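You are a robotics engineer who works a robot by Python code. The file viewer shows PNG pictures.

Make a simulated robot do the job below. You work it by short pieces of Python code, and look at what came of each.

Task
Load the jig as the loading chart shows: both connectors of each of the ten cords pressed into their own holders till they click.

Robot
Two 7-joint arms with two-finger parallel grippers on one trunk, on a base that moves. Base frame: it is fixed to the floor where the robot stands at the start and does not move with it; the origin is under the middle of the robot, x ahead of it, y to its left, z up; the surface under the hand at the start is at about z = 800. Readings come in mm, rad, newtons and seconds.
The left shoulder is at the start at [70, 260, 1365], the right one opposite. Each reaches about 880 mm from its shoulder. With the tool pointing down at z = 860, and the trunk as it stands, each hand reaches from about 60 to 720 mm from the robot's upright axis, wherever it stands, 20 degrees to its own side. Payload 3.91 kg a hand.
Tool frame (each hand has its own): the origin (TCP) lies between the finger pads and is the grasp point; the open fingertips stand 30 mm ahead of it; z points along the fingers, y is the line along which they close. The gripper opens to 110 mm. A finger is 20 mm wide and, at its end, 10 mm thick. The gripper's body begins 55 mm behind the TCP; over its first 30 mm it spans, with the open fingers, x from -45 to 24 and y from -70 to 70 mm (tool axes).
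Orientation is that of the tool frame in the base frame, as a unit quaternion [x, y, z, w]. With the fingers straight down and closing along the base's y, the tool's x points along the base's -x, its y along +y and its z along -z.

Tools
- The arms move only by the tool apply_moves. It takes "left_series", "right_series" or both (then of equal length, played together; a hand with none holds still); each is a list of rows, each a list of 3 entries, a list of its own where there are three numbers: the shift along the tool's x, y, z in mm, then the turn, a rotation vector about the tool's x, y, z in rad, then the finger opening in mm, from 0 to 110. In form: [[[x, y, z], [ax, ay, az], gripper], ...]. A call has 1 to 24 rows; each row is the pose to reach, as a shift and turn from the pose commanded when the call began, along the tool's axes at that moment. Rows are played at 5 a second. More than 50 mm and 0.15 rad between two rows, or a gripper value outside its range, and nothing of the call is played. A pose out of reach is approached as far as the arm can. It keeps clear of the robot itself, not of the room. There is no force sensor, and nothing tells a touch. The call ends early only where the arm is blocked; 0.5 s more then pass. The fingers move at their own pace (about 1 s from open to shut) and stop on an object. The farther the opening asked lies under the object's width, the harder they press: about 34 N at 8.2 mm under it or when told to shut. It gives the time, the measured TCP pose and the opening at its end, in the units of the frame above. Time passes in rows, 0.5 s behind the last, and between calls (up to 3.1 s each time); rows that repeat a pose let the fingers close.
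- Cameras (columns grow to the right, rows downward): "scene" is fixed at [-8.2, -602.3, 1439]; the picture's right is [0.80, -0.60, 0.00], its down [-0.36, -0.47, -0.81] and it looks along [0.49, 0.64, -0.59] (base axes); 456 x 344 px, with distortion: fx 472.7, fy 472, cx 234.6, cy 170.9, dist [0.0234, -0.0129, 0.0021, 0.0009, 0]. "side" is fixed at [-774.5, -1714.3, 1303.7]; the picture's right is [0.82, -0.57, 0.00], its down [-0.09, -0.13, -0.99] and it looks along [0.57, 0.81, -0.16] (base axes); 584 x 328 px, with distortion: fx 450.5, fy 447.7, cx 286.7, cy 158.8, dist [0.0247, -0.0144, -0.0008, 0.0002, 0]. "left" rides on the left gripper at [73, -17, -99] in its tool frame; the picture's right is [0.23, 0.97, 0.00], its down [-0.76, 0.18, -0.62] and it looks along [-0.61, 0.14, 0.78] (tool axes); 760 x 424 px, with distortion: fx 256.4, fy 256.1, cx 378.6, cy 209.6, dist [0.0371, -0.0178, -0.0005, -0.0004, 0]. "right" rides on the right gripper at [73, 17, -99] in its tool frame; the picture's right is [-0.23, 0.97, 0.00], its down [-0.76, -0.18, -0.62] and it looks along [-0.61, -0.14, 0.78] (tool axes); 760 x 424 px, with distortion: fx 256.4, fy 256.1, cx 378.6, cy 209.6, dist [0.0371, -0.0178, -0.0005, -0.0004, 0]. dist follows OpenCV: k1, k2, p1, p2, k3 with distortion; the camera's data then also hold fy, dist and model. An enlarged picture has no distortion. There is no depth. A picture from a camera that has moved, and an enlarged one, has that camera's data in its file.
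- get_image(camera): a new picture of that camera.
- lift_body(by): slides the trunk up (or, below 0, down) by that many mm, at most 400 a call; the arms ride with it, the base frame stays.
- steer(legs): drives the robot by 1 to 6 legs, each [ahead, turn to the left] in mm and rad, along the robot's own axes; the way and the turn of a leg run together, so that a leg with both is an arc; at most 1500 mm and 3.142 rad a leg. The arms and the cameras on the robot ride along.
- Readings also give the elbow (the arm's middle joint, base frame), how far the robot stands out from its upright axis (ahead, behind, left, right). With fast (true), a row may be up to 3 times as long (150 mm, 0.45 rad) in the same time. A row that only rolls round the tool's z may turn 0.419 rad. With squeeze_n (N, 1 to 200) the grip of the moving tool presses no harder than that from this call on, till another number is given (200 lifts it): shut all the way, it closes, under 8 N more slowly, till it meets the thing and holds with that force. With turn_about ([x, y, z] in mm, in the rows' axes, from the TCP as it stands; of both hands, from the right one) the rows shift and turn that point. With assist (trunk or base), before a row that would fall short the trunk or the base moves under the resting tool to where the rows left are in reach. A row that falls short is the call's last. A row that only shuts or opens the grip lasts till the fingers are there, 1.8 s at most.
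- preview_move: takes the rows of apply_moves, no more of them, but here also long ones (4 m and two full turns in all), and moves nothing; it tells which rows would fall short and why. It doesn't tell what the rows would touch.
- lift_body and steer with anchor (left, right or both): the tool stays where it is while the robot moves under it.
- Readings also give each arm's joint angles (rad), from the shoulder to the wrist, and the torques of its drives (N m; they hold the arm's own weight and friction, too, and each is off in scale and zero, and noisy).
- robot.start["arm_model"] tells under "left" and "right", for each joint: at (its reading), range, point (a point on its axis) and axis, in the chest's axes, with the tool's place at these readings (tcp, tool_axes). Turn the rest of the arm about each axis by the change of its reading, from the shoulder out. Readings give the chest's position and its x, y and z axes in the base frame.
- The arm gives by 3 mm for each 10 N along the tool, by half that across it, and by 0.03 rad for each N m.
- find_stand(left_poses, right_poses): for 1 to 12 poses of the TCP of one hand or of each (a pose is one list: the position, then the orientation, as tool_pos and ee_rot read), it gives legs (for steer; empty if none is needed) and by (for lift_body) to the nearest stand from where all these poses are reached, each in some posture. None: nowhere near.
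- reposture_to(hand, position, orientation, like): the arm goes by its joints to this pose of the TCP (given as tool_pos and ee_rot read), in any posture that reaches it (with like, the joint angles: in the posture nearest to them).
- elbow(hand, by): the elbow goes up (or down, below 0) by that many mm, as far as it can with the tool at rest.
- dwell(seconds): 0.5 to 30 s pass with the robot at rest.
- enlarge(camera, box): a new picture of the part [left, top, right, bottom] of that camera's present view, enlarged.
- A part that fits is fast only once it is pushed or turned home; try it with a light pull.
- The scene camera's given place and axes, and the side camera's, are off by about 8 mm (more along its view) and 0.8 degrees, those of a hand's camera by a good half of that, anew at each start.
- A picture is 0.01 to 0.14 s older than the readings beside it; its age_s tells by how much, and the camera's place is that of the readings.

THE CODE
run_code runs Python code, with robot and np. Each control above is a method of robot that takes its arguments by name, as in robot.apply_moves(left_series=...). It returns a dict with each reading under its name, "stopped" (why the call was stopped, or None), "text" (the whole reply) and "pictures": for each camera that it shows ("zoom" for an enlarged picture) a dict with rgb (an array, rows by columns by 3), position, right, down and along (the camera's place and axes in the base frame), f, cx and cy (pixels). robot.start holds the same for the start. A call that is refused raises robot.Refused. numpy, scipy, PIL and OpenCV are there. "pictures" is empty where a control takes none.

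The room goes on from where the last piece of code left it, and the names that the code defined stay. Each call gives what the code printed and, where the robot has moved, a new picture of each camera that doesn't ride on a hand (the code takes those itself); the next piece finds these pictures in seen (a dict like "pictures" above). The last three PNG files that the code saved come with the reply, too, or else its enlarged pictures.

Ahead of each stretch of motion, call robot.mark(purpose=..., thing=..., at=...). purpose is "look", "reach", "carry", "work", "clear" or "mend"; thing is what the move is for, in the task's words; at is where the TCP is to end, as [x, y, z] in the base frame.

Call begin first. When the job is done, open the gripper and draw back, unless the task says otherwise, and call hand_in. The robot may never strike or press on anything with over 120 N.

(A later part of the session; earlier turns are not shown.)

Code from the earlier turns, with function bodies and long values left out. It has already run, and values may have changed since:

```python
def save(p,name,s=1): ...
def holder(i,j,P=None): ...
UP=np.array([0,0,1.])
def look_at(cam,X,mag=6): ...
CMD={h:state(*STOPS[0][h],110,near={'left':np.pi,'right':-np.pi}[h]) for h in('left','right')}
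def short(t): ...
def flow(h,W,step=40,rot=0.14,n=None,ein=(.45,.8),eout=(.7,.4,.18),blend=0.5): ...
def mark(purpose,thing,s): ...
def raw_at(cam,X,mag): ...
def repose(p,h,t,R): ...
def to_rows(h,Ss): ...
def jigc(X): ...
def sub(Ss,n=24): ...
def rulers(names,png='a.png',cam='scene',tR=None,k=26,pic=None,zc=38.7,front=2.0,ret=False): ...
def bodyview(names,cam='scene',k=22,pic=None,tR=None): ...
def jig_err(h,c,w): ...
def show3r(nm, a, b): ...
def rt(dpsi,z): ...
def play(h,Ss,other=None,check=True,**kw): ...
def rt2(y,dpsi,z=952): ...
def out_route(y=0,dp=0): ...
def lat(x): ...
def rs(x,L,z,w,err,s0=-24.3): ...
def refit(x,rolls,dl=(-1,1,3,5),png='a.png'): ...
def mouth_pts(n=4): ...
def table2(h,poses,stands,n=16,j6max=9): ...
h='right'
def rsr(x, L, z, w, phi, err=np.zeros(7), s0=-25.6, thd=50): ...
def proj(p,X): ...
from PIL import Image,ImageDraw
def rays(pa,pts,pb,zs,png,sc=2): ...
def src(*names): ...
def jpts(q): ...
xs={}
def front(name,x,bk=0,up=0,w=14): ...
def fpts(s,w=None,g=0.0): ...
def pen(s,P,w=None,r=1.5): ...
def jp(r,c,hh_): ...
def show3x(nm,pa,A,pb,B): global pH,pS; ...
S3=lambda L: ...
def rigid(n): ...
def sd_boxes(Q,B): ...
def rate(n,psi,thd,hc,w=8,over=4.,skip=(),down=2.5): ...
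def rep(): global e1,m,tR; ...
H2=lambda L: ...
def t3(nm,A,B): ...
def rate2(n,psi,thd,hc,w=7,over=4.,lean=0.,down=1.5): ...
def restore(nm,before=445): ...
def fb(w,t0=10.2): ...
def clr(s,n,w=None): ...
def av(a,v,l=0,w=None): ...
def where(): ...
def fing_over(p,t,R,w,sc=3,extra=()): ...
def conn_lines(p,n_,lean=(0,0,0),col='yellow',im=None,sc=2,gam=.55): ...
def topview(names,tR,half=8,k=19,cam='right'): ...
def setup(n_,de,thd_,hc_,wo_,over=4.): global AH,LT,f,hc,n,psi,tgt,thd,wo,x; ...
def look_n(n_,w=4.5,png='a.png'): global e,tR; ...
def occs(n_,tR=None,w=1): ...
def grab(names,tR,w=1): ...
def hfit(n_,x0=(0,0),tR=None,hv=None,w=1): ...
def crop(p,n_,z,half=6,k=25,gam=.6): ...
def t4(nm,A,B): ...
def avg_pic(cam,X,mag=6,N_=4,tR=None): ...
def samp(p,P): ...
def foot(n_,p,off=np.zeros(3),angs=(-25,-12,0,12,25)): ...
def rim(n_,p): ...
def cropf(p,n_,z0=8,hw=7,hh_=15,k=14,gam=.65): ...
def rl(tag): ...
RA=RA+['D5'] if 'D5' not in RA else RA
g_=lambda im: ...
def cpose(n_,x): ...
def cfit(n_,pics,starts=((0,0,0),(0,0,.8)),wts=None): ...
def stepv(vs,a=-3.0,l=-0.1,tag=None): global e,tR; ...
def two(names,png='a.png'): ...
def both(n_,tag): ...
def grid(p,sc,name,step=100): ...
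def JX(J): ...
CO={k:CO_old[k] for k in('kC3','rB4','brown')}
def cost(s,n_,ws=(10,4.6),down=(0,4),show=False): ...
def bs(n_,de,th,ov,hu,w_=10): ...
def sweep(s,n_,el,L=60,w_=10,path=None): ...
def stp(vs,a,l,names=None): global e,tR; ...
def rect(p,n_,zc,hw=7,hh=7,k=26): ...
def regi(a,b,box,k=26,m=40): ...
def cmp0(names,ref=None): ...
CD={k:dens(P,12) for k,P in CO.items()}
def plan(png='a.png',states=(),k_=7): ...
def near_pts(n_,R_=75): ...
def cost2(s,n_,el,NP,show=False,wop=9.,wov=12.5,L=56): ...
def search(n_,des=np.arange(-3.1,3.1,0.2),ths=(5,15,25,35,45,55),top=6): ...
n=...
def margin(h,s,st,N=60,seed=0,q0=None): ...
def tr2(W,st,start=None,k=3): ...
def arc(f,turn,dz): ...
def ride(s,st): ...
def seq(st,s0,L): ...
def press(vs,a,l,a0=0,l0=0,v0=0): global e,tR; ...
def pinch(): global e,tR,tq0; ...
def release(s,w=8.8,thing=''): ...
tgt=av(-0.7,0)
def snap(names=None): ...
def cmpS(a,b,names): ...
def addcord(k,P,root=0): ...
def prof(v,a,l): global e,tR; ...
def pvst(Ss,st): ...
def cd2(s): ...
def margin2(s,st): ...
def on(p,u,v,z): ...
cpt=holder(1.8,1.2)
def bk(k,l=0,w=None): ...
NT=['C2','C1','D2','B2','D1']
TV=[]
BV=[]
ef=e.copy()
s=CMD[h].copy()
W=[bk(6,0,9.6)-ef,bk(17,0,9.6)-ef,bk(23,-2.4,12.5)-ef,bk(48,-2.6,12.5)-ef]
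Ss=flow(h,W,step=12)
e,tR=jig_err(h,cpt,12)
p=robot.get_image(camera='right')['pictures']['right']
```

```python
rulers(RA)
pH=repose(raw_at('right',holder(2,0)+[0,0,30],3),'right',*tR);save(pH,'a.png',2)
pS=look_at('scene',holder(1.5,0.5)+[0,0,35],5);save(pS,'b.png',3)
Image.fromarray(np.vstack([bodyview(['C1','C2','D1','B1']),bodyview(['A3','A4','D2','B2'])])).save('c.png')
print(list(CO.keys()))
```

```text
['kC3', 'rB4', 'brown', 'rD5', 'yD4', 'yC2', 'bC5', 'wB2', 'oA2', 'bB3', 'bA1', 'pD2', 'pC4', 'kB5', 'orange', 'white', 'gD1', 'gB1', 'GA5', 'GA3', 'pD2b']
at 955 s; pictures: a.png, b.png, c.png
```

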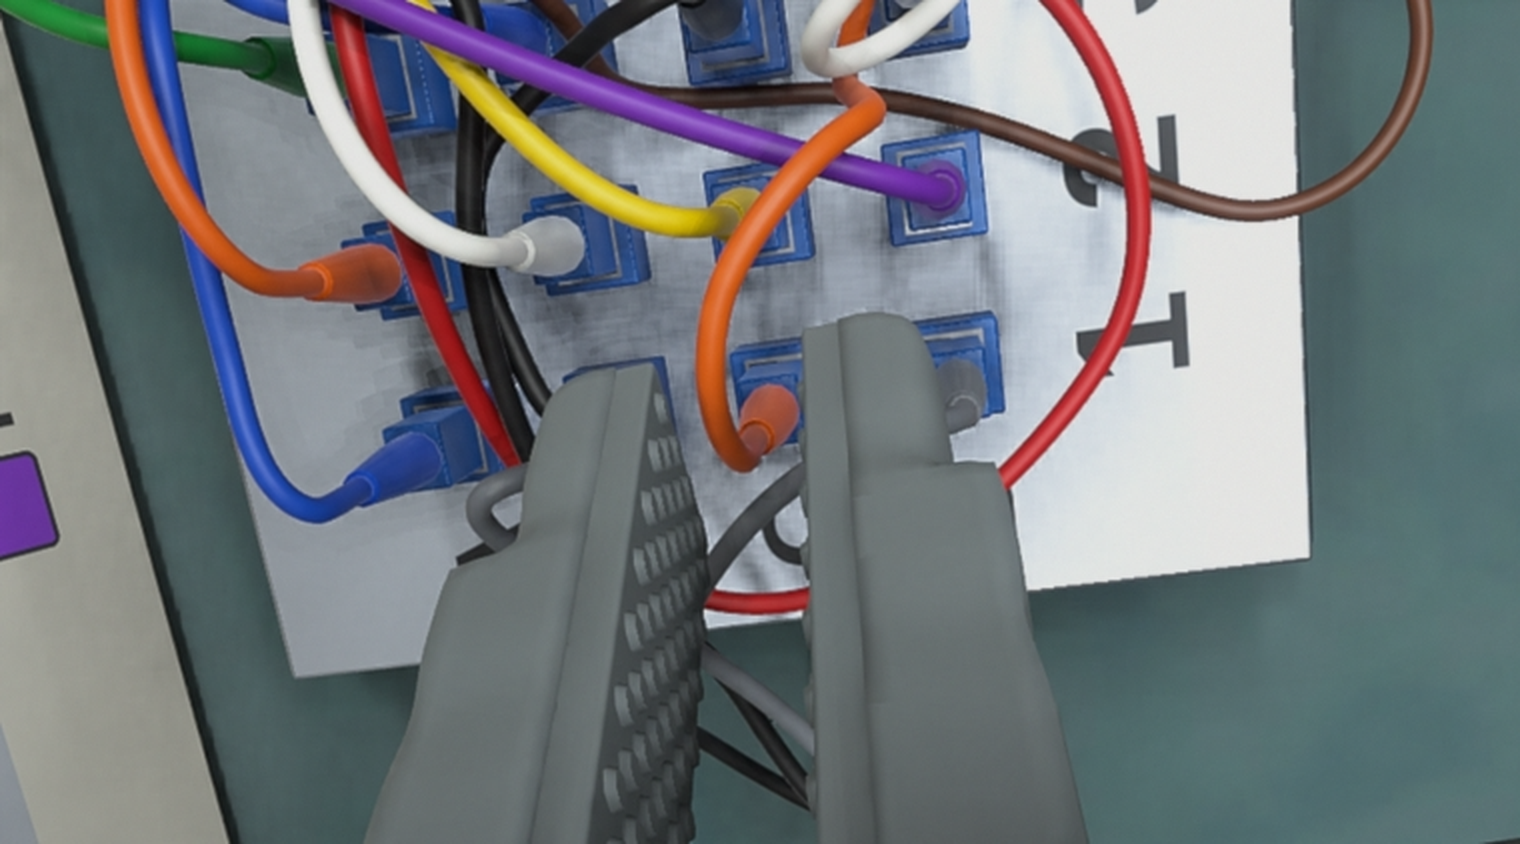

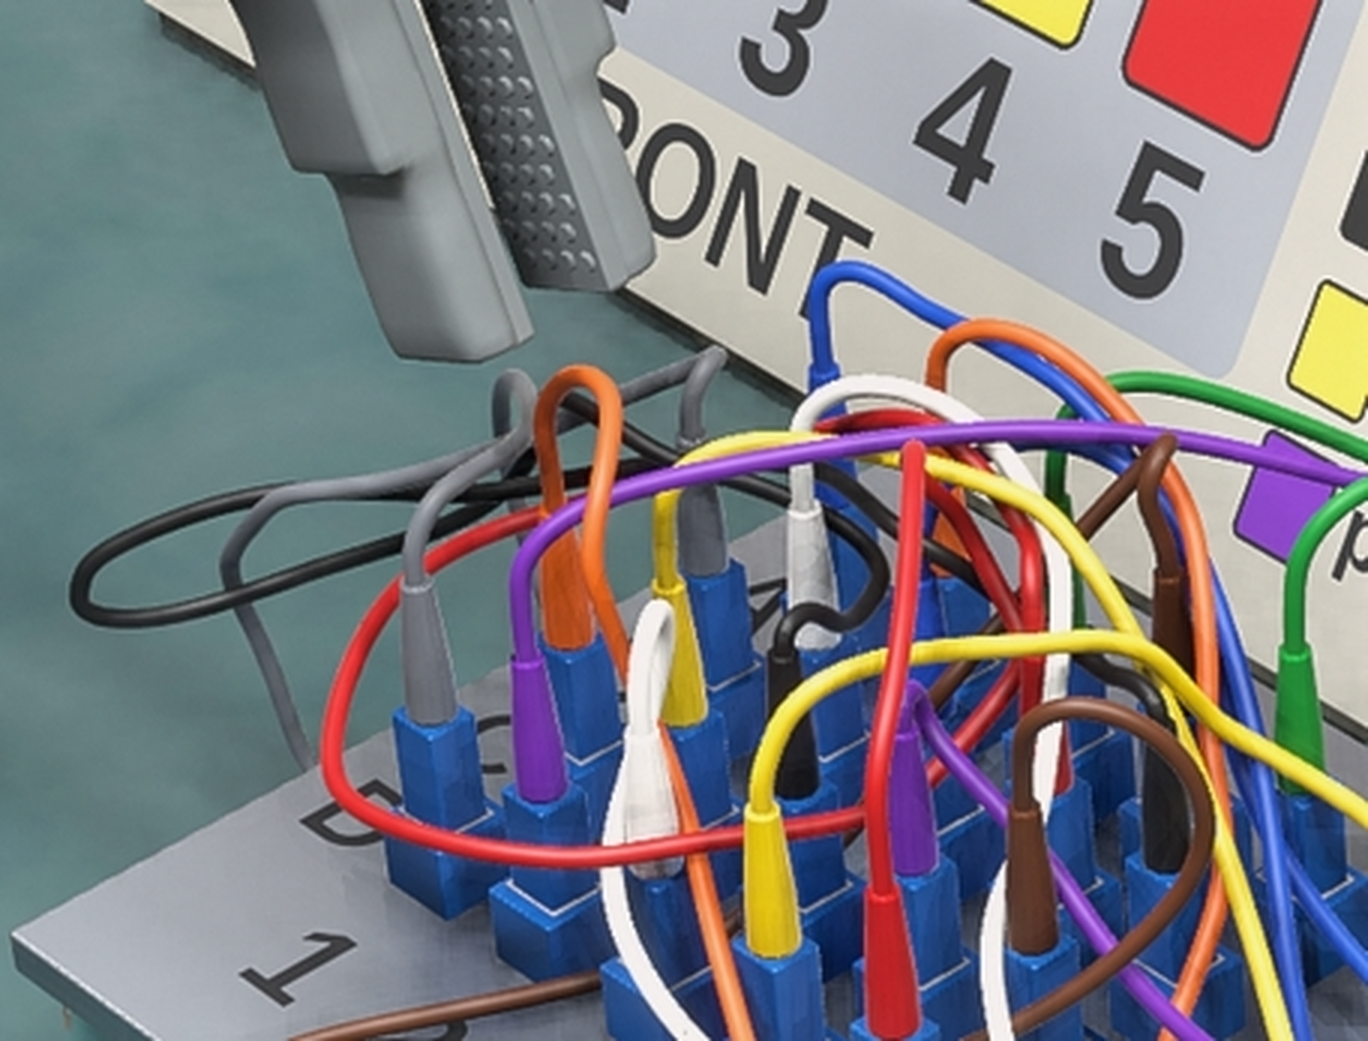

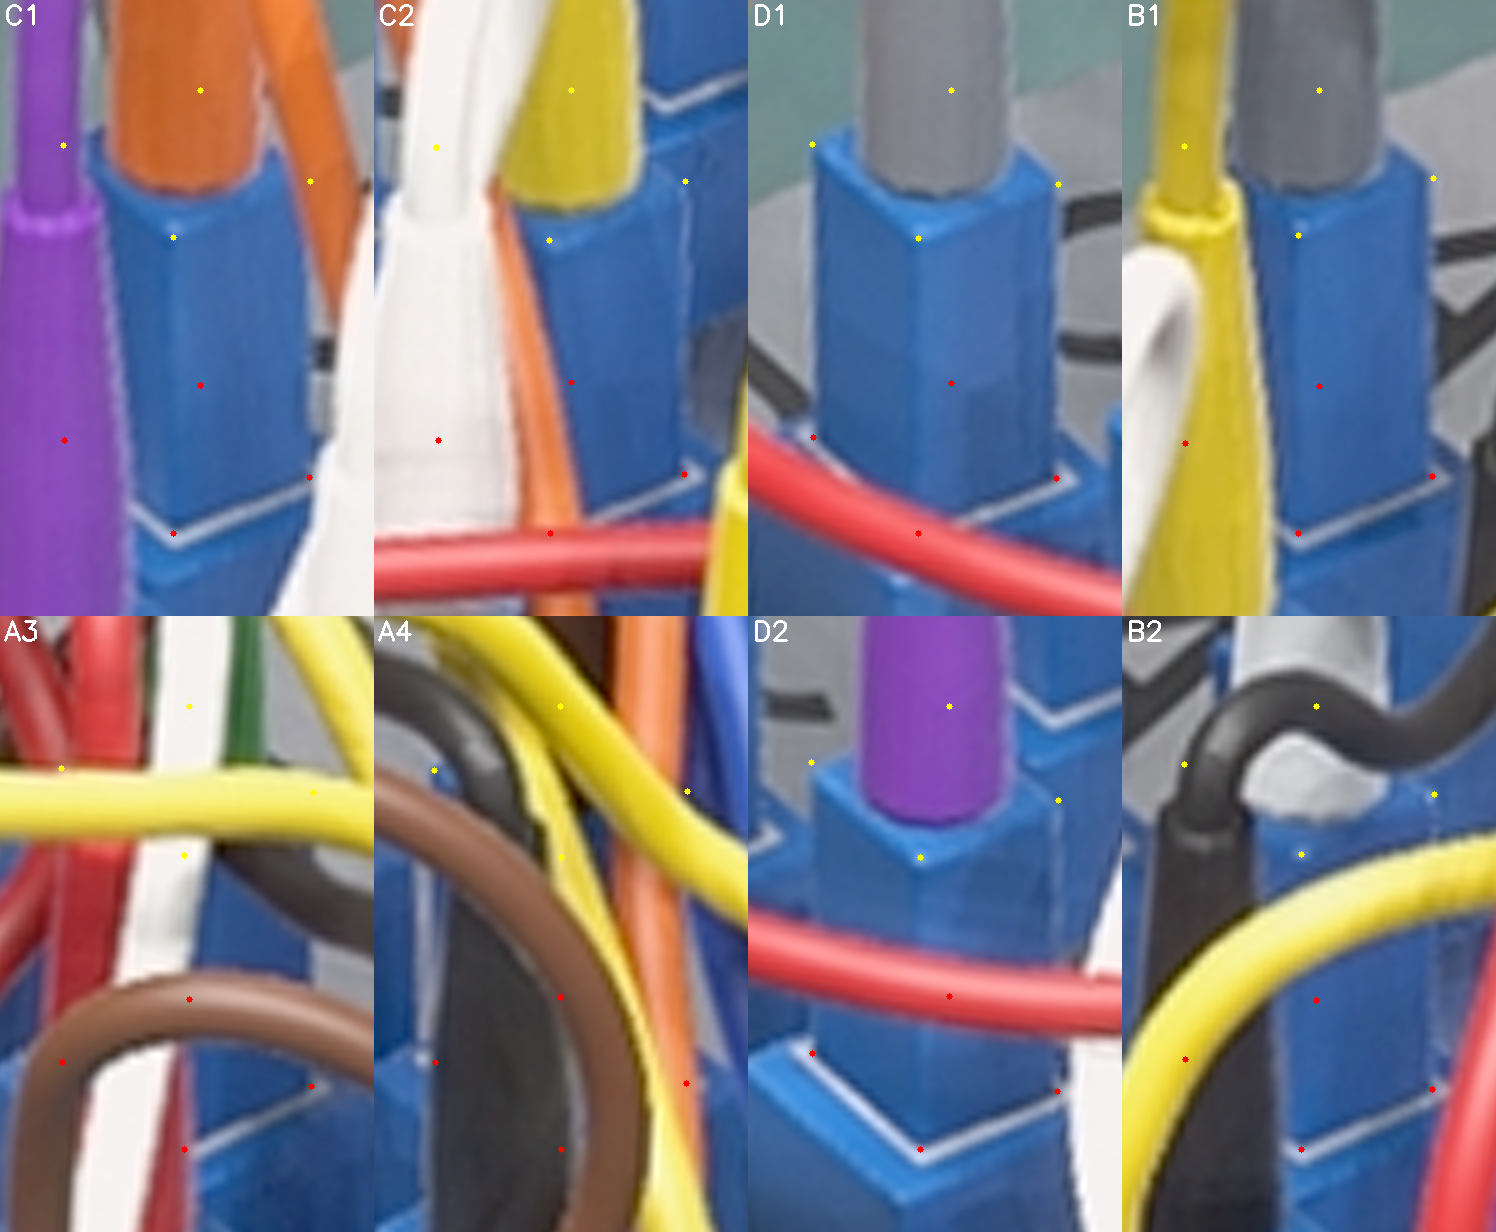

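```python
def overlay(p,sc,keys,name,states=()):
    im=Image.fromarray(p['rgb']).resize((int(p['rgb'].shape[1]*sc),int(p['rgb'].shape[0]*sc)),Image.LANCZOS);d=ImageDraw.Draw(im)
    for k in keys:
        U=proj(p,CD[k][::4])*sc+(sc-1)/2
        for u,v in U: d.ellipse([u-2,v-2,u+2,v+2],fill='cyan')
        d.text(tuple(U[len(U)//3]),k,fill='magenta',font_size=20)
    im.save(name)
ks=['orange','gD1','gB1','rB4','rD5','kC3','kB5','bA1','pD2b','yC2']
overlay(pH,2,ks,'a.png');overlay(pS,3,ks,'b.png')
for k in ['orange','gD1','gB1','rB4','rD5','kC3','kB5']: print(k,np.round(jigc(CO[k]),2).tolist())
src('pvst');src('margin2');src('boot_state');src('fb');src('finger_boxes')
```

```text
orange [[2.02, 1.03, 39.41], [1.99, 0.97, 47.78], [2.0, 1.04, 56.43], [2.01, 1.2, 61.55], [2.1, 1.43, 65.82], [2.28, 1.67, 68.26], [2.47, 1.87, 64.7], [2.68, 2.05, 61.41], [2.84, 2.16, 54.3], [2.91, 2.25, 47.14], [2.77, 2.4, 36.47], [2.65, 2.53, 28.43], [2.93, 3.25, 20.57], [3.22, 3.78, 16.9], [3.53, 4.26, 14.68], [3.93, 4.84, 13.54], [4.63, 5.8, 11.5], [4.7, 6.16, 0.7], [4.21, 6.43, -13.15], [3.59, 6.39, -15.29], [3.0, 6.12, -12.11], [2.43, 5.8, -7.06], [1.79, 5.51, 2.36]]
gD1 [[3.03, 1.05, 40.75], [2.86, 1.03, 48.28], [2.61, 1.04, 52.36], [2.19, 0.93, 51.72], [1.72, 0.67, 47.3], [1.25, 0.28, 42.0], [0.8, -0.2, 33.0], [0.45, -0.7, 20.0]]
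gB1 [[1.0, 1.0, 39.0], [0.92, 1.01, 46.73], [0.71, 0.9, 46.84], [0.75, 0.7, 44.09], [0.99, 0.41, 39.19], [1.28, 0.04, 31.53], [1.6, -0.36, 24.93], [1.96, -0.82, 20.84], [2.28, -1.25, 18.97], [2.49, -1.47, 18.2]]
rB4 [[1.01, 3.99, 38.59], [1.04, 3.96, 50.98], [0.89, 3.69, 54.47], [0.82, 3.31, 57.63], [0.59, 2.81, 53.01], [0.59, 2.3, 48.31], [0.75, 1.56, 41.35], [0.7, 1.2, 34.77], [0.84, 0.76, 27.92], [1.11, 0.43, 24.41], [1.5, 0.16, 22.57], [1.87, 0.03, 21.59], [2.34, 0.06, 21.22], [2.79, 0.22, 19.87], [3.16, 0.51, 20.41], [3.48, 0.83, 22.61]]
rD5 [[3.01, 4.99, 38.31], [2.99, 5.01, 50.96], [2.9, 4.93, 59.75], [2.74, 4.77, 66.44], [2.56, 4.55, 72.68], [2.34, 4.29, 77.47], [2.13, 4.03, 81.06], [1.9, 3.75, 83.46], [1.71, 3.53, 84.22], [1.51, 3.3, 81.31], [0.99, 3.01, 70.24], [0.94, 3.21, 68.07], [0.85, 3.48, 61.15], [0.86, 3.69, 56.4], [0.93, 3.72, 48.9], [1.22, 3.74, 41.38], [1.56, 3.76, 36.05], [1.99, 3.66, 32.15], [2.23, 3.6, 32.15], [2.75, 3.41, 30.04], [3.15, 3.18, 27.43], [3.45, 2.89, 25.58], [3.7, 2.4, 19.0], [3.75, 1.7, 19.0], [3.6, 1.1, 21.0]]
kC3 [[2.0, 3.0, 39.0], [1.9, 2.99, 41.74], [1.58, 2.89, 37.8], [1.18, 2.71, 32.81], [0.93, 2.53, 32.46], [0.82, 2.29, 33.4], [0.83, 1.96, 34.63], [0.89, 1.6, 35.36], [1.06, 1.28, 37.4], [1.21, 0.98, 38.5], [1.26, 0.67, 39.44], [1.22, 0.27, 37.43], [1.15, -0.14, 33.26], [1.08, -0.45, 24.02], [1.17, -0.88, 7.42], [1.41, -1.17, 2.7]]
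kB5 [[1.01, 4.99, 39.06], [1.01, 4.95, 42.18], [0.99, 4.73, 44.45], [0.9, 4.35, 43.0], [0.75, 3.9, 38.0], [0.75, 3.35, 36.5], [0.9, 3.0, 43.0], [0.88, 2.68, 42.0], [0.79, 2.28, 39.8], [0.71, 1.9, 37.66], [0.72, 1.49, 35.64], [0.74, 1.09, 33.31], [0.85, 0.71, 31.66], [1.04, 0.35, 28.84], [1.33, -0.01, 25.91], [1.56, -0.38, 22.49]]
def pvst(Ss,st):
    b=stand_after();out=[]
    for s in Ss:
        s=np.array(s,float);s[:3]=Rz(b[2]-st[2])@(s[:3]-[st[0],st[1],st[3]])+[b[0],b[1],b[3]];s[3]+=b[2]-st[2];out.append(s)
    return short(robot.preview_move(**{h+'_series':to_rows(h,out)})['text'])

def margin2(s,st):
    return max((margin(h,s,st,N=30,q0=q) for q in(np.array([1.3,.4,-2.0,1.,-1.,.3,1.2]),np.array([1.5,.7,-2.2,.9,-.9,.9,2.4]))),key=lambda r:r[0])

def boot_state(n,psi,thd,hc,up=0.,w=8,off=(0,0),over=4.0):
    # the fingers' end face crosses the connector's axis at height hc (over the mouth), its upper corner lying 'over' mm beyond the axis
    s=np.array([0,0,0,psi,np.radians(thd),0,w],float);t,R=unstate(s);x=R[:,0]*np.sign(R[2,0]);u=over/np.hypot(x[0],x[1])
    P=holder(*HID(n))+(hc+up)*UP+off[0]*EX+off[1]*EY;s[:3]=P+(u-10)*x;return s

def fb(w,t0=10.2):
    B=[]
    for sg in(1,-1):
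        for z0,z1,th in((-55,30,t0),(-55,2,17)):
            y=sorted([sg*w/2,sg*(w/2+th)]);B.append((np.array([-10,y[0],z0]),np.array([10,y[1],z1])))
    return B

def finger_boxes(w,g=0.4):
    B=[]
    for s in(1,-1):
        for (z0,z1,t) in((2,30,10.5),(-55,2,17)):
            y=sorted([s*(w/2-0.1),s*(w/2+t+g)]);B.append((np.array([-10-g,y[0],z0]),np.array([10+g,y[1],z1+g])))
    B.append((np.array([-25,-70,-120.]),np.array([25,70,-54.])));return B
at 955 s; pictures: a.png, b.png
```

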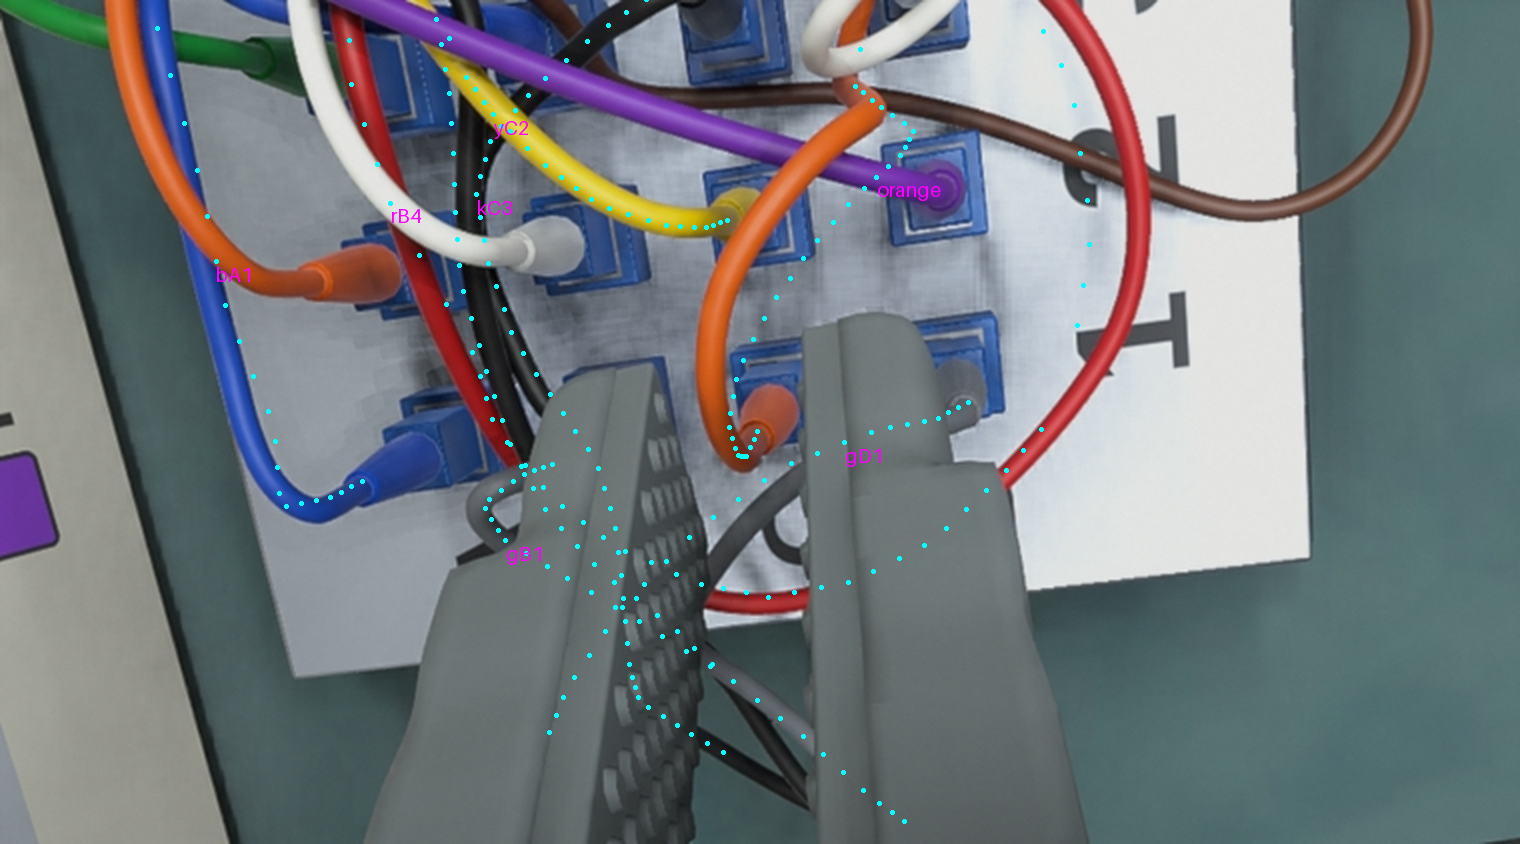

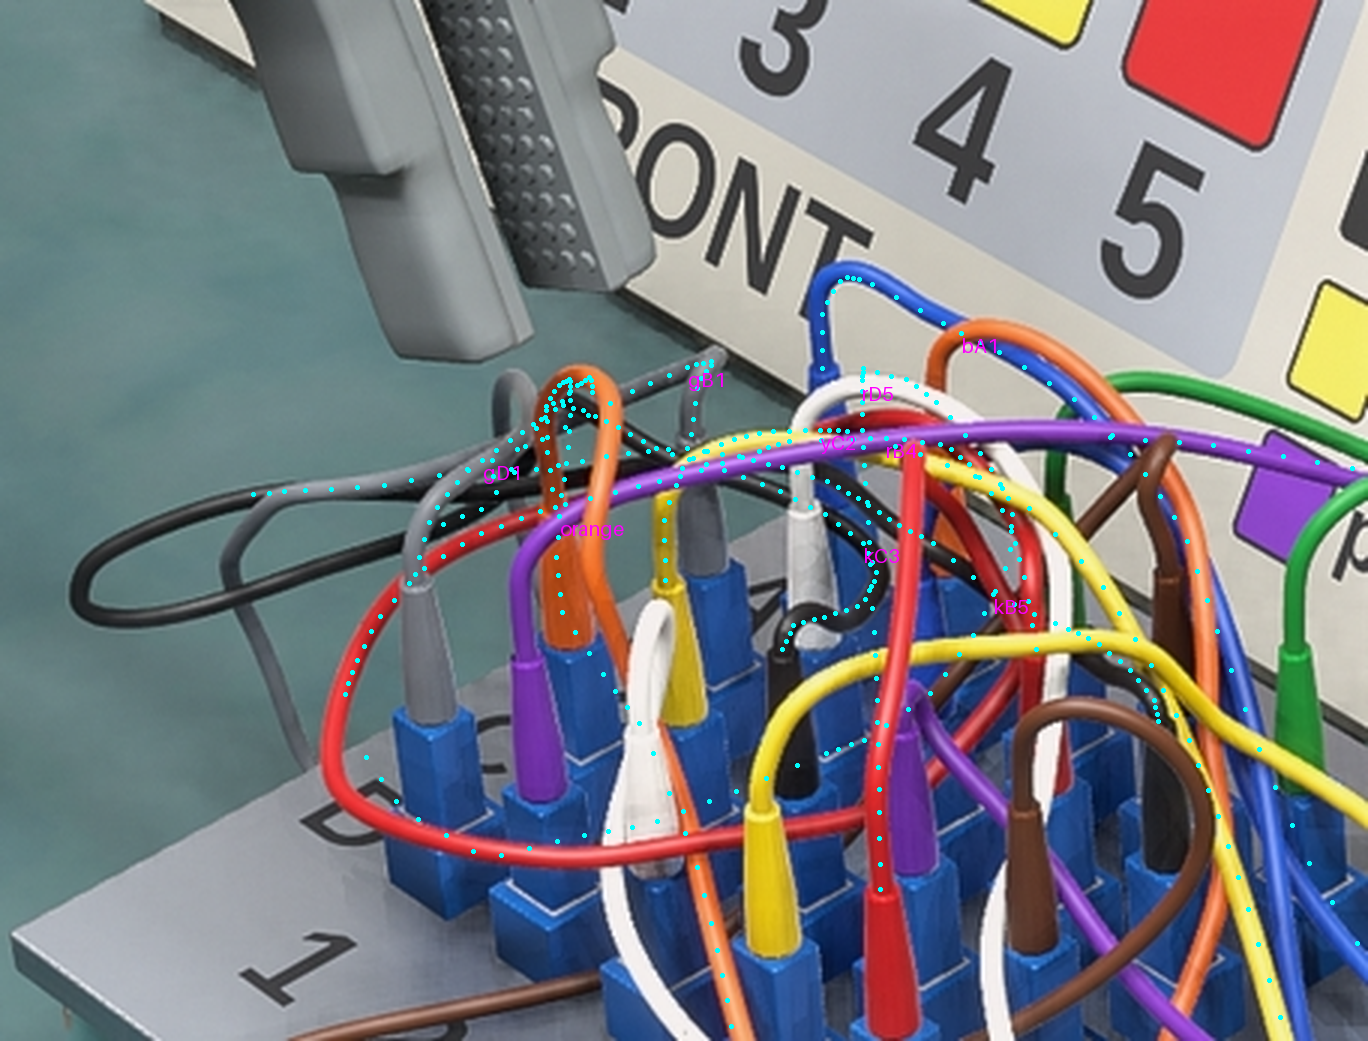

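```python
P=show3r('gD1',[(965,408),(950,418),(800,472),(770,495),(740,532),(712,577)],[(420,585),(415,545),(425,510),(450,480),(480,458),(510,442),(528,420),(530,395),(520,375),(505,378),(499,400),(502,440),(510,475)])
P2=show3r('orange',[(760,437),(745,458),(722,435),(712,370),(718,300),(750,235),(800,172),(850,130),(873,108),(848,88)],[(558,540),(548,490),(543,430),(552,390),(575,373),(600,385),(612,415),(605,470),(595,530),(595,580),(610,630),(625,670)])
```

```text
gD1 [[3.01, 1.04, 45.15, 0.21], [2.94, 1.02, 46.71, 0.01], [2.24, 0.88, 50.15, 0.02], [2.08, 0.79, 48.49, 0.04], [1.9, 0.61, 45.93, 0.01], [1.78, 0.47, 51.77, 0.0]]
orange [[2.07, 1.05, 48.06, 0.2], [2.01, 0.99, 51.83, 0.07], [1.97, 1.15, 60.28, 0.05], [1.99, 1.44, 64.54, 0.05], [2.06, 1.71, 63.76, 0.04], [2.23, 1.94, 65.04, 0.02], [2.45, 2.14, 62.69, 0.01], [2.65, 2.28, 56.63, 0.03], [2.75, 2.36, 51.64, 0.26], [2.64, 2.48, 37.6, 1.07]]
at 955 s; pictures: none, as the robot has not moved
```

```python
from_j=lambda r,c,hh: holder(r,c-1)+hh*UP
print(jigc(np.array([from_j(2,1,10)])))
addcord('gD1',np.array([from_j(*q) for q in [(3,1,39),(2.94,1.02,46.7),(2.65,1.0,52),(2.24,0.88,50.2),(2.08,0.79,48.7),(1.9,0.63,47.5),(1.7,0.42,46),(1.45,0.15,42),(1.3,-0.1,30)]]))
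addcord('orange',np.vstack([[from_j(2,1,39)],P2[1:-1],CO['orange'][10:]]))
for nn in ['C1','D1','B1']:
    NP=near_pts(nn);res=[]
    for de in np.arange(-2.0,-0.5,0.15):
        for th in (20,30,38,45,52):
            for el in (15,25,35,45,55,70):
                if el>90-th+1: continue
                s=bs(nn,de,th,3.8,33.5);c=cost2(s,nn,np.radians(el),NP,True);res.append((c[0],round(de,2),th,el,c[1],c[2]))
    res.sort(key=lambda r:r[0]);print(nn)
    for r in res[:8]: print('  ',r)
    print('   best with tau<=45:');[print('  ',r) for r in [r for r in res if r[2]<=45][:4]]
```

```text
[[ 2.  1. 10.]]
C1
   (0.7, np.float64(-1.1), 52, 15, {'rB4': (0.2, 1.5, 128), 'gD1': (0.5, 1.1, 47)}, 1.8)
   (0.7, np.float64(-1.1), 52, 25, {'rB4': (0.2, 1.5, 128), 'gD1': (0.5, 1.1, 47)}, 1.8)
   (0.7, np.float64(-1.1), 52, 35, {'rB4': (0.2, 1.5, 128), 'gD1': (0.5, 1.1, 47)}, 1.8)
   (1.5, np.float64(-1.1), 45, 15, {'rB4': (0.1, 1.3, 130), 'gD1': (1.4, 2.4, 45)}, 1.8)
   (1.5, np.float64(-1.1), 45, 25, {'rB4': (0.1, 0.9, 127), 'gD1': (1.4, 2.4, 45)}, 1.8)
   (1.5, np.float64(-1.1), 45, 35, {'rB4': (0.1, 0.9, 127), 'gD1': (1.4, 2.4, 45)}, 1.8)
   (1.5, np.float64(-1.1), 45, 45, {'rB4': (0.1, 0.9, 127), 'gD1': (1.4, 2.4, 45)}, 1.8)
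   (1.8, np.float64(-1.25), 52, 15, {'rB4': (0.2, 1.8, 130), 'gD1': (1.6, 2.7, 47)}, 2.4)
   best with tau<=45:
   (1.5, np.float64(-1.1), 45, 15, {'rB4': (0.1, 1.3, 130), 'gD1': (1.4, 2.4, 45)}, 1.8)
   (1.5, np.float64(-1.1), 45, 25, {'rB4': (0.1, 0.9, 127), 'gD1': (1.4, 2.4, 45)}, 1.8)
   (1.5, np.float64(-1.1), 45, 35, {'rB4': (0.1, 0.9, 127), 'gD1': (1.4, 2.4, 45)}, 1.8)
   (1.5, np.float64(-1.1), 45, 45, {'rB4': (0.1, 0.9, 127), 'gD1': (1.4, 2.4, 45)}, 1.8)
D1
   (0.0, np.float64(-1.4), 30, 15, {'rB4': (0.0, 0.4, 163)}, 4.7)
   (0.0, np.float64(-1.4), 30, 25, {'rB4': (0.0, 0.4, 163)}, 4.7)
   (0.0, np.float64(-1.4), 30, 35, {'rB4': (0.0, 0.4, 163)}, 4.7)
   (0.0, np.float64(-1.4), 30, 45, {'rB4': (0.0, 0.4, 163)}, 4.7)
   (0.0, np.float64(-1.4), 30, 55, {'rB4': (0.0, 0.4, 163)}, 4.7)
   (0, np.float64(-1.1), 20, 15, {}, 6.2)
   (0, np.float64(-1.1), 20, 25, {}, 6.2)
   (0, np.float64(-1.1), 20, 35, {}, 6.2)
   best with tau<=45:
   (0.0, np.float64(-1.4), 30, 15, {'rB4': (0.0, 0.4, 163)}, 4.7)
   (0.0, np.float64(-1.4), 30, 25, {'rB4': (0.0, 0.4, 163)}, 4.7)
   (0.0, np.float64(-1.4), 30, 35, {'rB4': (0.0, 0.4, 163)}, 4.7)
   (0.0, np.float64(-1.4), 30, 45, {'rB4': (0.0, 0.4, 163)}, 4.7)
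B1
   (20.6, np.float64(-1.55), 52, 15, {'gB1': (6.8, 5.4, 42), 'kC3': (2.8, 5.2, 80), 'kB5': (1.5, 4.6, 106), 'gD1': (7.9, 6.4, 52), 'rB4': (1.6, 4.5, 95)}, 4.6)
   (20.6, np.float64(-1.55), 52, 25, {'gB1': (6.8, 5.4, 42), 'kC3': (2.8, 5.2, 80), 'kB5': (1.5, 4.6, 106), 'gD1': (7.9, 6.4, 52), 'rB4': (1.6, 4.5, 95)}, 4.6)
   (20.6, np.float64(-1.55), 52, 35, {'gB1': (6.8, 5.4, 42), 'kC3': (2.8, 5.2, 80), 'kB5': (1.5, 4.6, 106), 'gD1': (7.9, 6.4, 52), 'rB4': (1.6, 4.5, 95)}, 4.6)
   (21.1, np.float64(-1.4), 52, 15, {'gB1': (7.3, 4.1, 24), 'kC3': (1.8, 4.2, 78), 'kB5': (1.4, 4.6, 107), 'gD1': (8.9, 6.6, 50), 'rB4': (1.7, 4.7, 95)}, 3.0)
   (21.1, np.float64(-1.4), 52, 25, {'gB1': (7.3, 4.1, 24), 'kC3': (1.8, 4.2, 78), 'kB5': (1.4, 4.6, 107), 'gD1': (8.9, 6.6, 50), 'rB4': (1.7, 4.7, 95)}, 3.0)
   (21.1, np.float64(-1.4), 52, 35, {'gB1': (7.3, 4.1, 24), 'kC3': (1.8, 4.2, 78), 'kB5': (1.4, 4.6, 107), 'gD1': (8.9, 6.6, 50), 'rB4': (1.7, 4.7, 95)}, 3.0)
   (22.7, np.float64(-1.55), 45, 15, {'gB1': (8.8, 4.2, 21), 'kC3': (3.0, 5.4, 79), 'kB5': (1.3, 4.4, 107), 'gD1': (7.9, 6.4, 52), 'rB4': (1.7, 4.6, 94)}, 4.7)
   (22.7, np.float64(-1.55), 45, 25, {'gB1': (8.8, 4.2, 21), 'kC3': (3.0, 5.4, 79), 'kB5': (1.3, 4.4, 107), 'gD1': (7.9, 6.4, 52), 'rB4': (1.7, 4.6, 94)}, 4.7)
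   best with tau<=45:
   (22.7, np.float64(-1.55), 45, 15, {'gB1': (8.8, 4.2, 21), 'kC3': (3.0, 5.4, 79), 'kB5': (1.3, 4.4, 107), 'gD1': (7.9, 6.4, 52), 'rB4': (1.7, 4.6, 94)}, 4.7)
   (22.7, np.float64(-1.55), 45, 25, {'gB1': (8.8, 4.2, 21), 'kC3': (3.0, 5.4, 79), 'kB5': (1.3, 4.4, 107), 'gD1': (7.9, 6.4, 52), 'rB4': (1.7, 4.6, 94)}, 4.7)
   (22.7, np.float64(-1.55), 45, 35, {'gB1': (8.8, 4.2, 21), 'kC3': (3.0, 5.4, 79), 'kB5': (1.3, 4.4, 107), 'gD1': (7.9, 6.4, 52), 'rB4': (1.7, 4.6, 94)}, 4.7)
   (22.7, np.float64(-1.55), 45, 45, {'gB1': (8.8, 4.2, 21), 'kC3': (3.0, 5.4, 79), 'kB5': (1.3, 4.4, 107), 'gD1': (7.9, 6.4, 52), 'rB4': (1.7, 4.6, 94)}, 4.7)
at 955 s; pictures: none, as the robot has not moved
```

```python
ef=e.copy();ef[3:]=0
setup('C1',-1.15,45,33.5-3.8*np.tan(np.radians(45)),9.6,3.8)
el=np.radians(35)
def ea(k,l=0,w=None,v=0): return av(k*np.cos(el),k*np.sin(el)+v,l,w)
print(xs['C1'],tgt,CMD[h])
W=[ea(55,0,12.5)-ef]
Ss=flow(h,W,step=25)
for s in Ss: print(np.round(s,2),clr(s+ef,'C1'))
print(short(robot.preview_move(right_series=to_rows(h,sub(Ss+[ea(25),ea(0),av(0,-14)])))['text']))
```

```text
[0.  0.  0.5] [360.35 110.97 885.54  -1.02   0.79   0.     9.6 ] [358.86 102.88 933.46  -1.37   0.35   0.01  12.5 ]
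[356.67 107.51 931.84  -1.33   0.39   0.01  12.5 ] ({}, {})
[352.78 115.72 928.96  -1.27   0.47   0.01  12.5 ] ({}, {})
[347.93 125.99 925.36  -1.2    0.57   0.    12.5 ] ({}, {})
[343.08 136.24 921.76  -1.12   0.66   0.    12.5 ] ({}, {})
[339.69 143.41 919.24  -1.06   0.73   0.    12.5 ] ({}, {})
[337.75 147.5  917.8   -1.03   0.77   0.    12.5 ] ({}, {})
[336.88 149.34 917.16  -1.02   0.79   0.    12.5 ] ({}, {})
ok
at 955 s; pictures: scene, side
```

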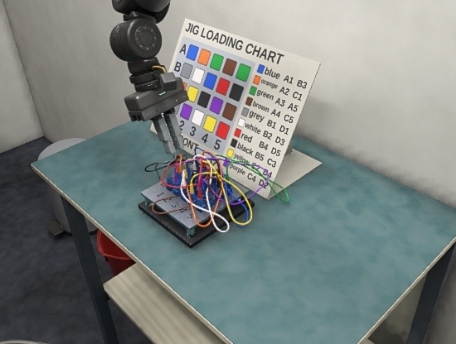

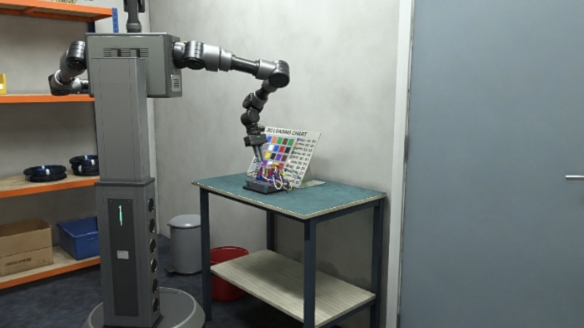

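```python
W=[ea(45,0,9.6)-ef]
Ss=flow(h,W,step=25)
print([clr(s+ef,'C1') for s in Ss])
mark('reach','C1 connector of the orange cord',tgt)
play(h,Ss)
cpt=holder(1.8,0.8)
e,tR=jig_err(h,cpt,9);d=where()
pH=repose(raw_at('right',holder(2,0)+[0,0,30],3),'right',*tR);save(pH,'a.png',2)
pS=look_at('scene',holder(1.5,0.0)+[0,0,35],5);save(pS,'b.png',3)
overlay(pH,2,['gD1','gB1','rB4','kC3','kB5'],'a.png');overlay(pS,3,['gD1','gB1','rB4','kC3','kB5'],'b.png')
```

```text
[({}, {}), ({}, {}), ({}, {}), ({}, {}), ({}, {}), ({}, {}), ({}, {})]
t=956.7 right tip [342.45 142.54 912.92] err [1.29 0.17 1.5 ] [-0.0012, -0.0048, -0.0032] w 9.9 q [ 1.2   0.54 -2.48  1.93 -1.46 -0.47  2.01] chest 1428.3
jig fit [58] 0.13 err [0.27 0.35 1.99] [-0.0023, -0.0057, -0.0028]
tool at a 36.96 v 27.87 left 0.50
at 957 s; pictures: scene, side, a.png, b.png
```

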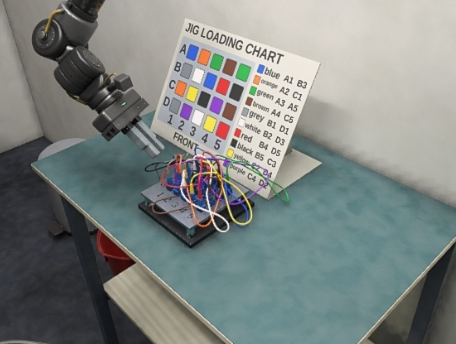

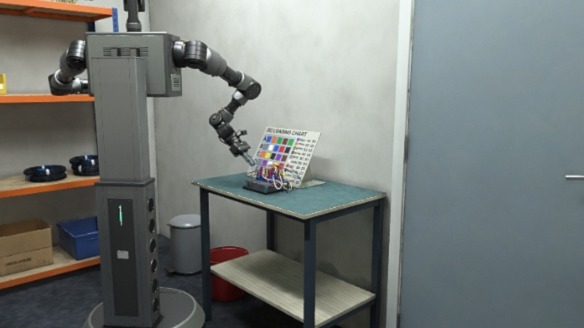

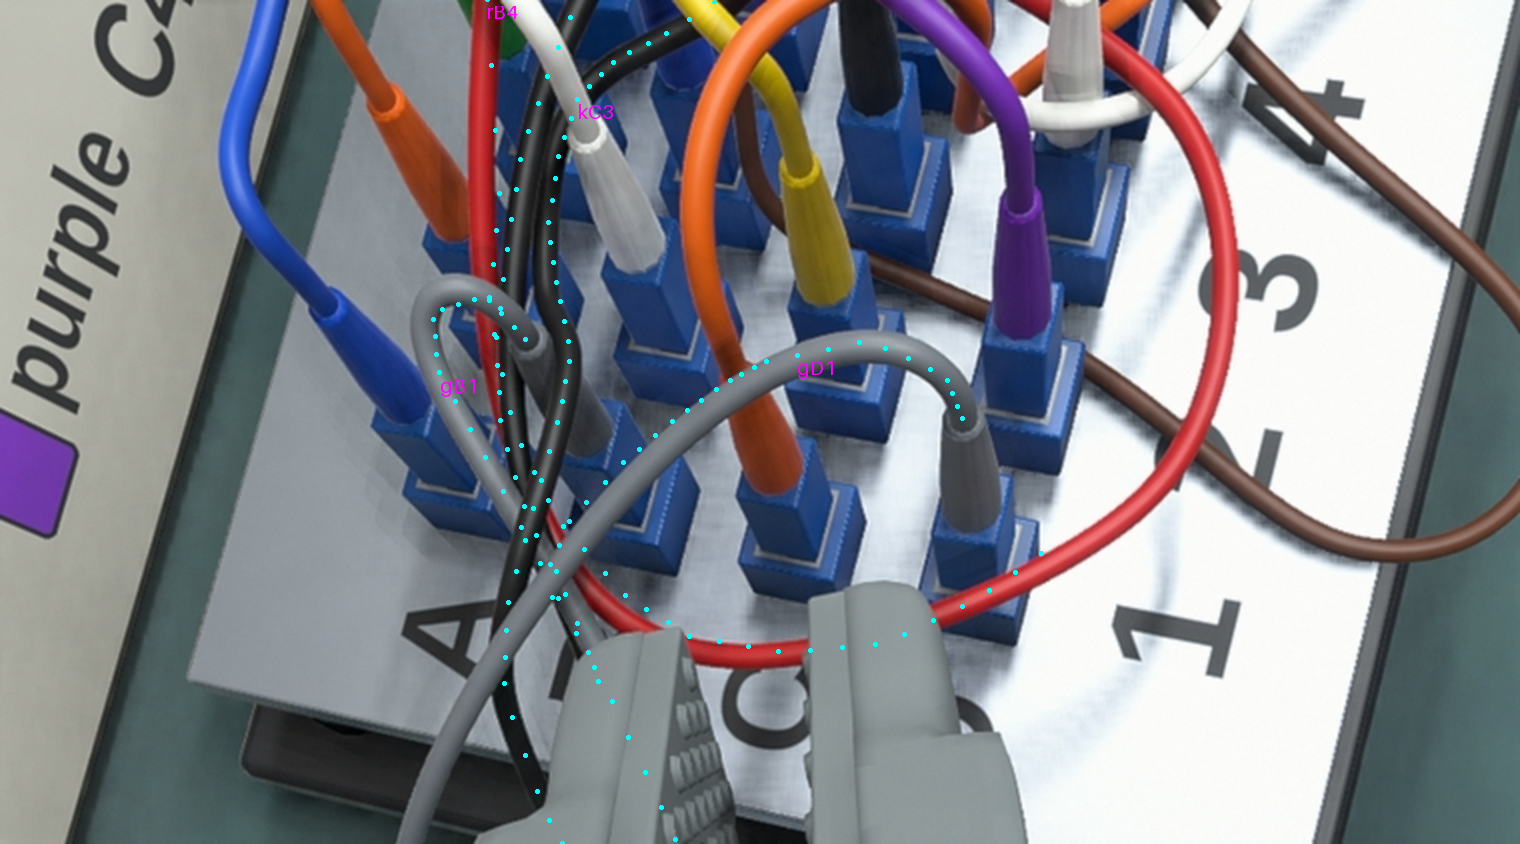

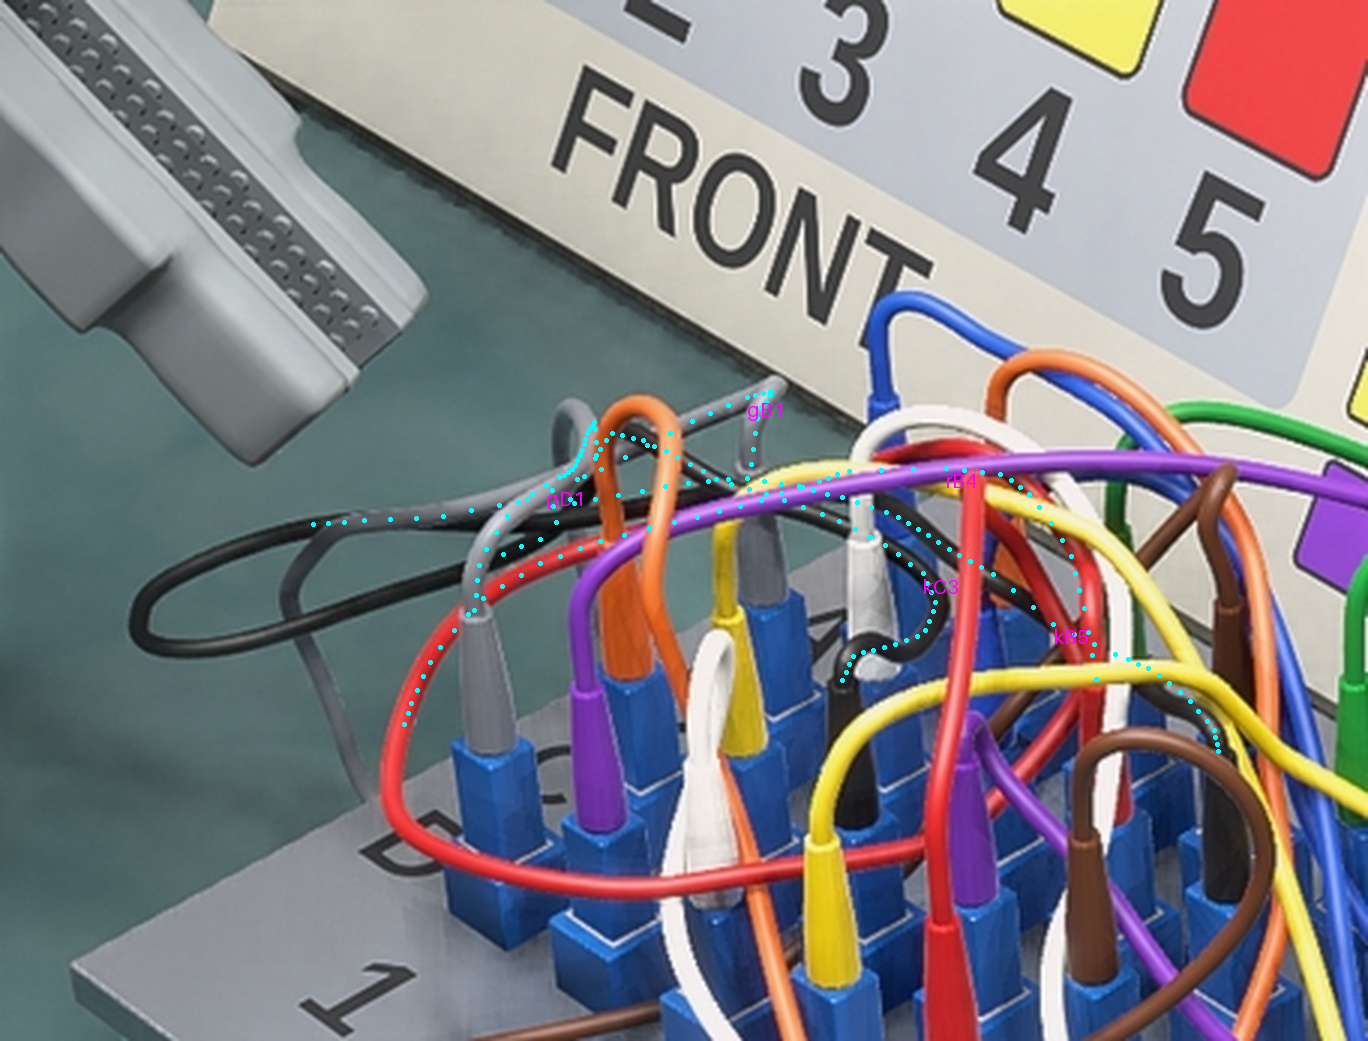

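```python
P=show3r('gD1',[(963,425),(945,380),(910,352),(860,345),(800,360),(740,388),(680,435),(620,495),(565,565),(515,635),(470,705),(430,775),(408,840)],[(477,615),(477,575),(490,535),(520,505),(555,482),(578,460),(586,430),(580,408),(568,405),(560,425),(563,470),(572,520),(580,570)])
addcord('gD1',np.vstack([[from_j(3,1,39)],P[1:]]))
NP=near_pts('C1')
for el_ in (15,25,35): print(el_,cost2(tgt,'C1',np.radians(el_),NP,True))
for k in (40,30,20,10,5,0): print(k,clr(ea(k),'C1'))
print(clr(av(0,-3,0,4),'C1'),clr(av(0,-3,0,12.5),'C1'))
```

```text
gD1 [[3.0, 1.0, 37.77, 0.46], [2.94, 1.02, 45.63, 0.0], [2.8, 1.02, 49.99, 0.02], [2.61, 0.99, 51.13, 0.06], [2.38, 0.91, 50.08, 0.03], [2.14, 0.78, 48.41, 0.04], [1.91, 0.59, 45.6, 0.0], [1.68, 0.33, 42.8, 0.03], [1.45, 0.04, 38.5, 0.01], [1.23, -0.27, 34.03, 0.01], [1.02, -0.58, 28.89, 0.01], [0.85, -0.93, 25.56, 0.02], [0.7, -1.23, 18.78, 0.04]]
15 (4.8, {'rB4': (0.1, 1.3, 129), 'gD1': (4.7, 4.6, 43)}, 2.3)
25 (4.8, {'rB4': (0.1, 1.0, 126), 'gD1': (4.7, 4.6, 43)}, 2.3)
35 (4.8, {'rB4': (0.1, 1.0, 126), 'gD1': (4.7, 4.6, 43)}, 2.3)
40 ({}, {})
30 ({}, {})
20 ({}, {})
10 ({'D1': 4.6}, {'gD1': -3.7})
5 ({'D1': 4.2}, {'gD1': -4.3})
0 ({'D1': 3.9}, {'gD1': -4.9})
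({}, {'gD1': -2.4}) ({'D1': 2.2}, {'rB4': -1.2, 'gD1': -4.0})
at 957 s; pictures: none, as the robot has not moved
```

```python
ef=e.copy();ef[3:]=0
W=[av(28,9,0,9.6)-ef,av(17,3.5,0,9.6)-ef,av(7,1.2,0,9.6)-ef]
Ss=flow(h,W,step=10)
print([clr(s+ef,'C1') for s in Ss])
play(h,Ss)
e,tR=jig_err(h,cpt,9);d=where()
NT=['C1','D1','B1','C2','D2']
TV=[topview(NT,tR)];BV=[bodyview(['C1','D1','B1'])]
pH=repose(raw_at('right',holder(2,0)+[0,0,30],4),'right',*tR);save(pH,'a.png',2)
Image.fromarray(TV[0]).save('b.png')
pS=look_at('scene',holder(1.5,0.0)+[0,0,35],5);save(pS,'c.png',2.4)
```

```text
[({}, {}), ({}, {}), ({}, {}), ({}, {}), ({'D1': 4.6}, {'rB4': -0.5, 'gD1': -0.4}), ({'D1': 4.4}, {'rB4': -1.6, 'gD1': -1.8}), ({'D1': 4.3}, {'rB4': -1.7, 'gD1': -2.2})]
t=958.5 right tip [356.35 118.12 884.14] err [-0.06  1.54 -0.61] [-0.0017, -0.0067, -0.0036] w 9.9 q [ 1.16  0.57 -2.54  1.83 -1.34 -0.52  1.89] chest 1428.8
jig fit [40] 0.16 err [-0.29  1.21  0.44] [-0.0026, -0.0066, -0.0031]
tool at a 8.02 v -0.35 left -0.03
at 959 s; pictures: scene, side, a.png, b.png, c.png
```

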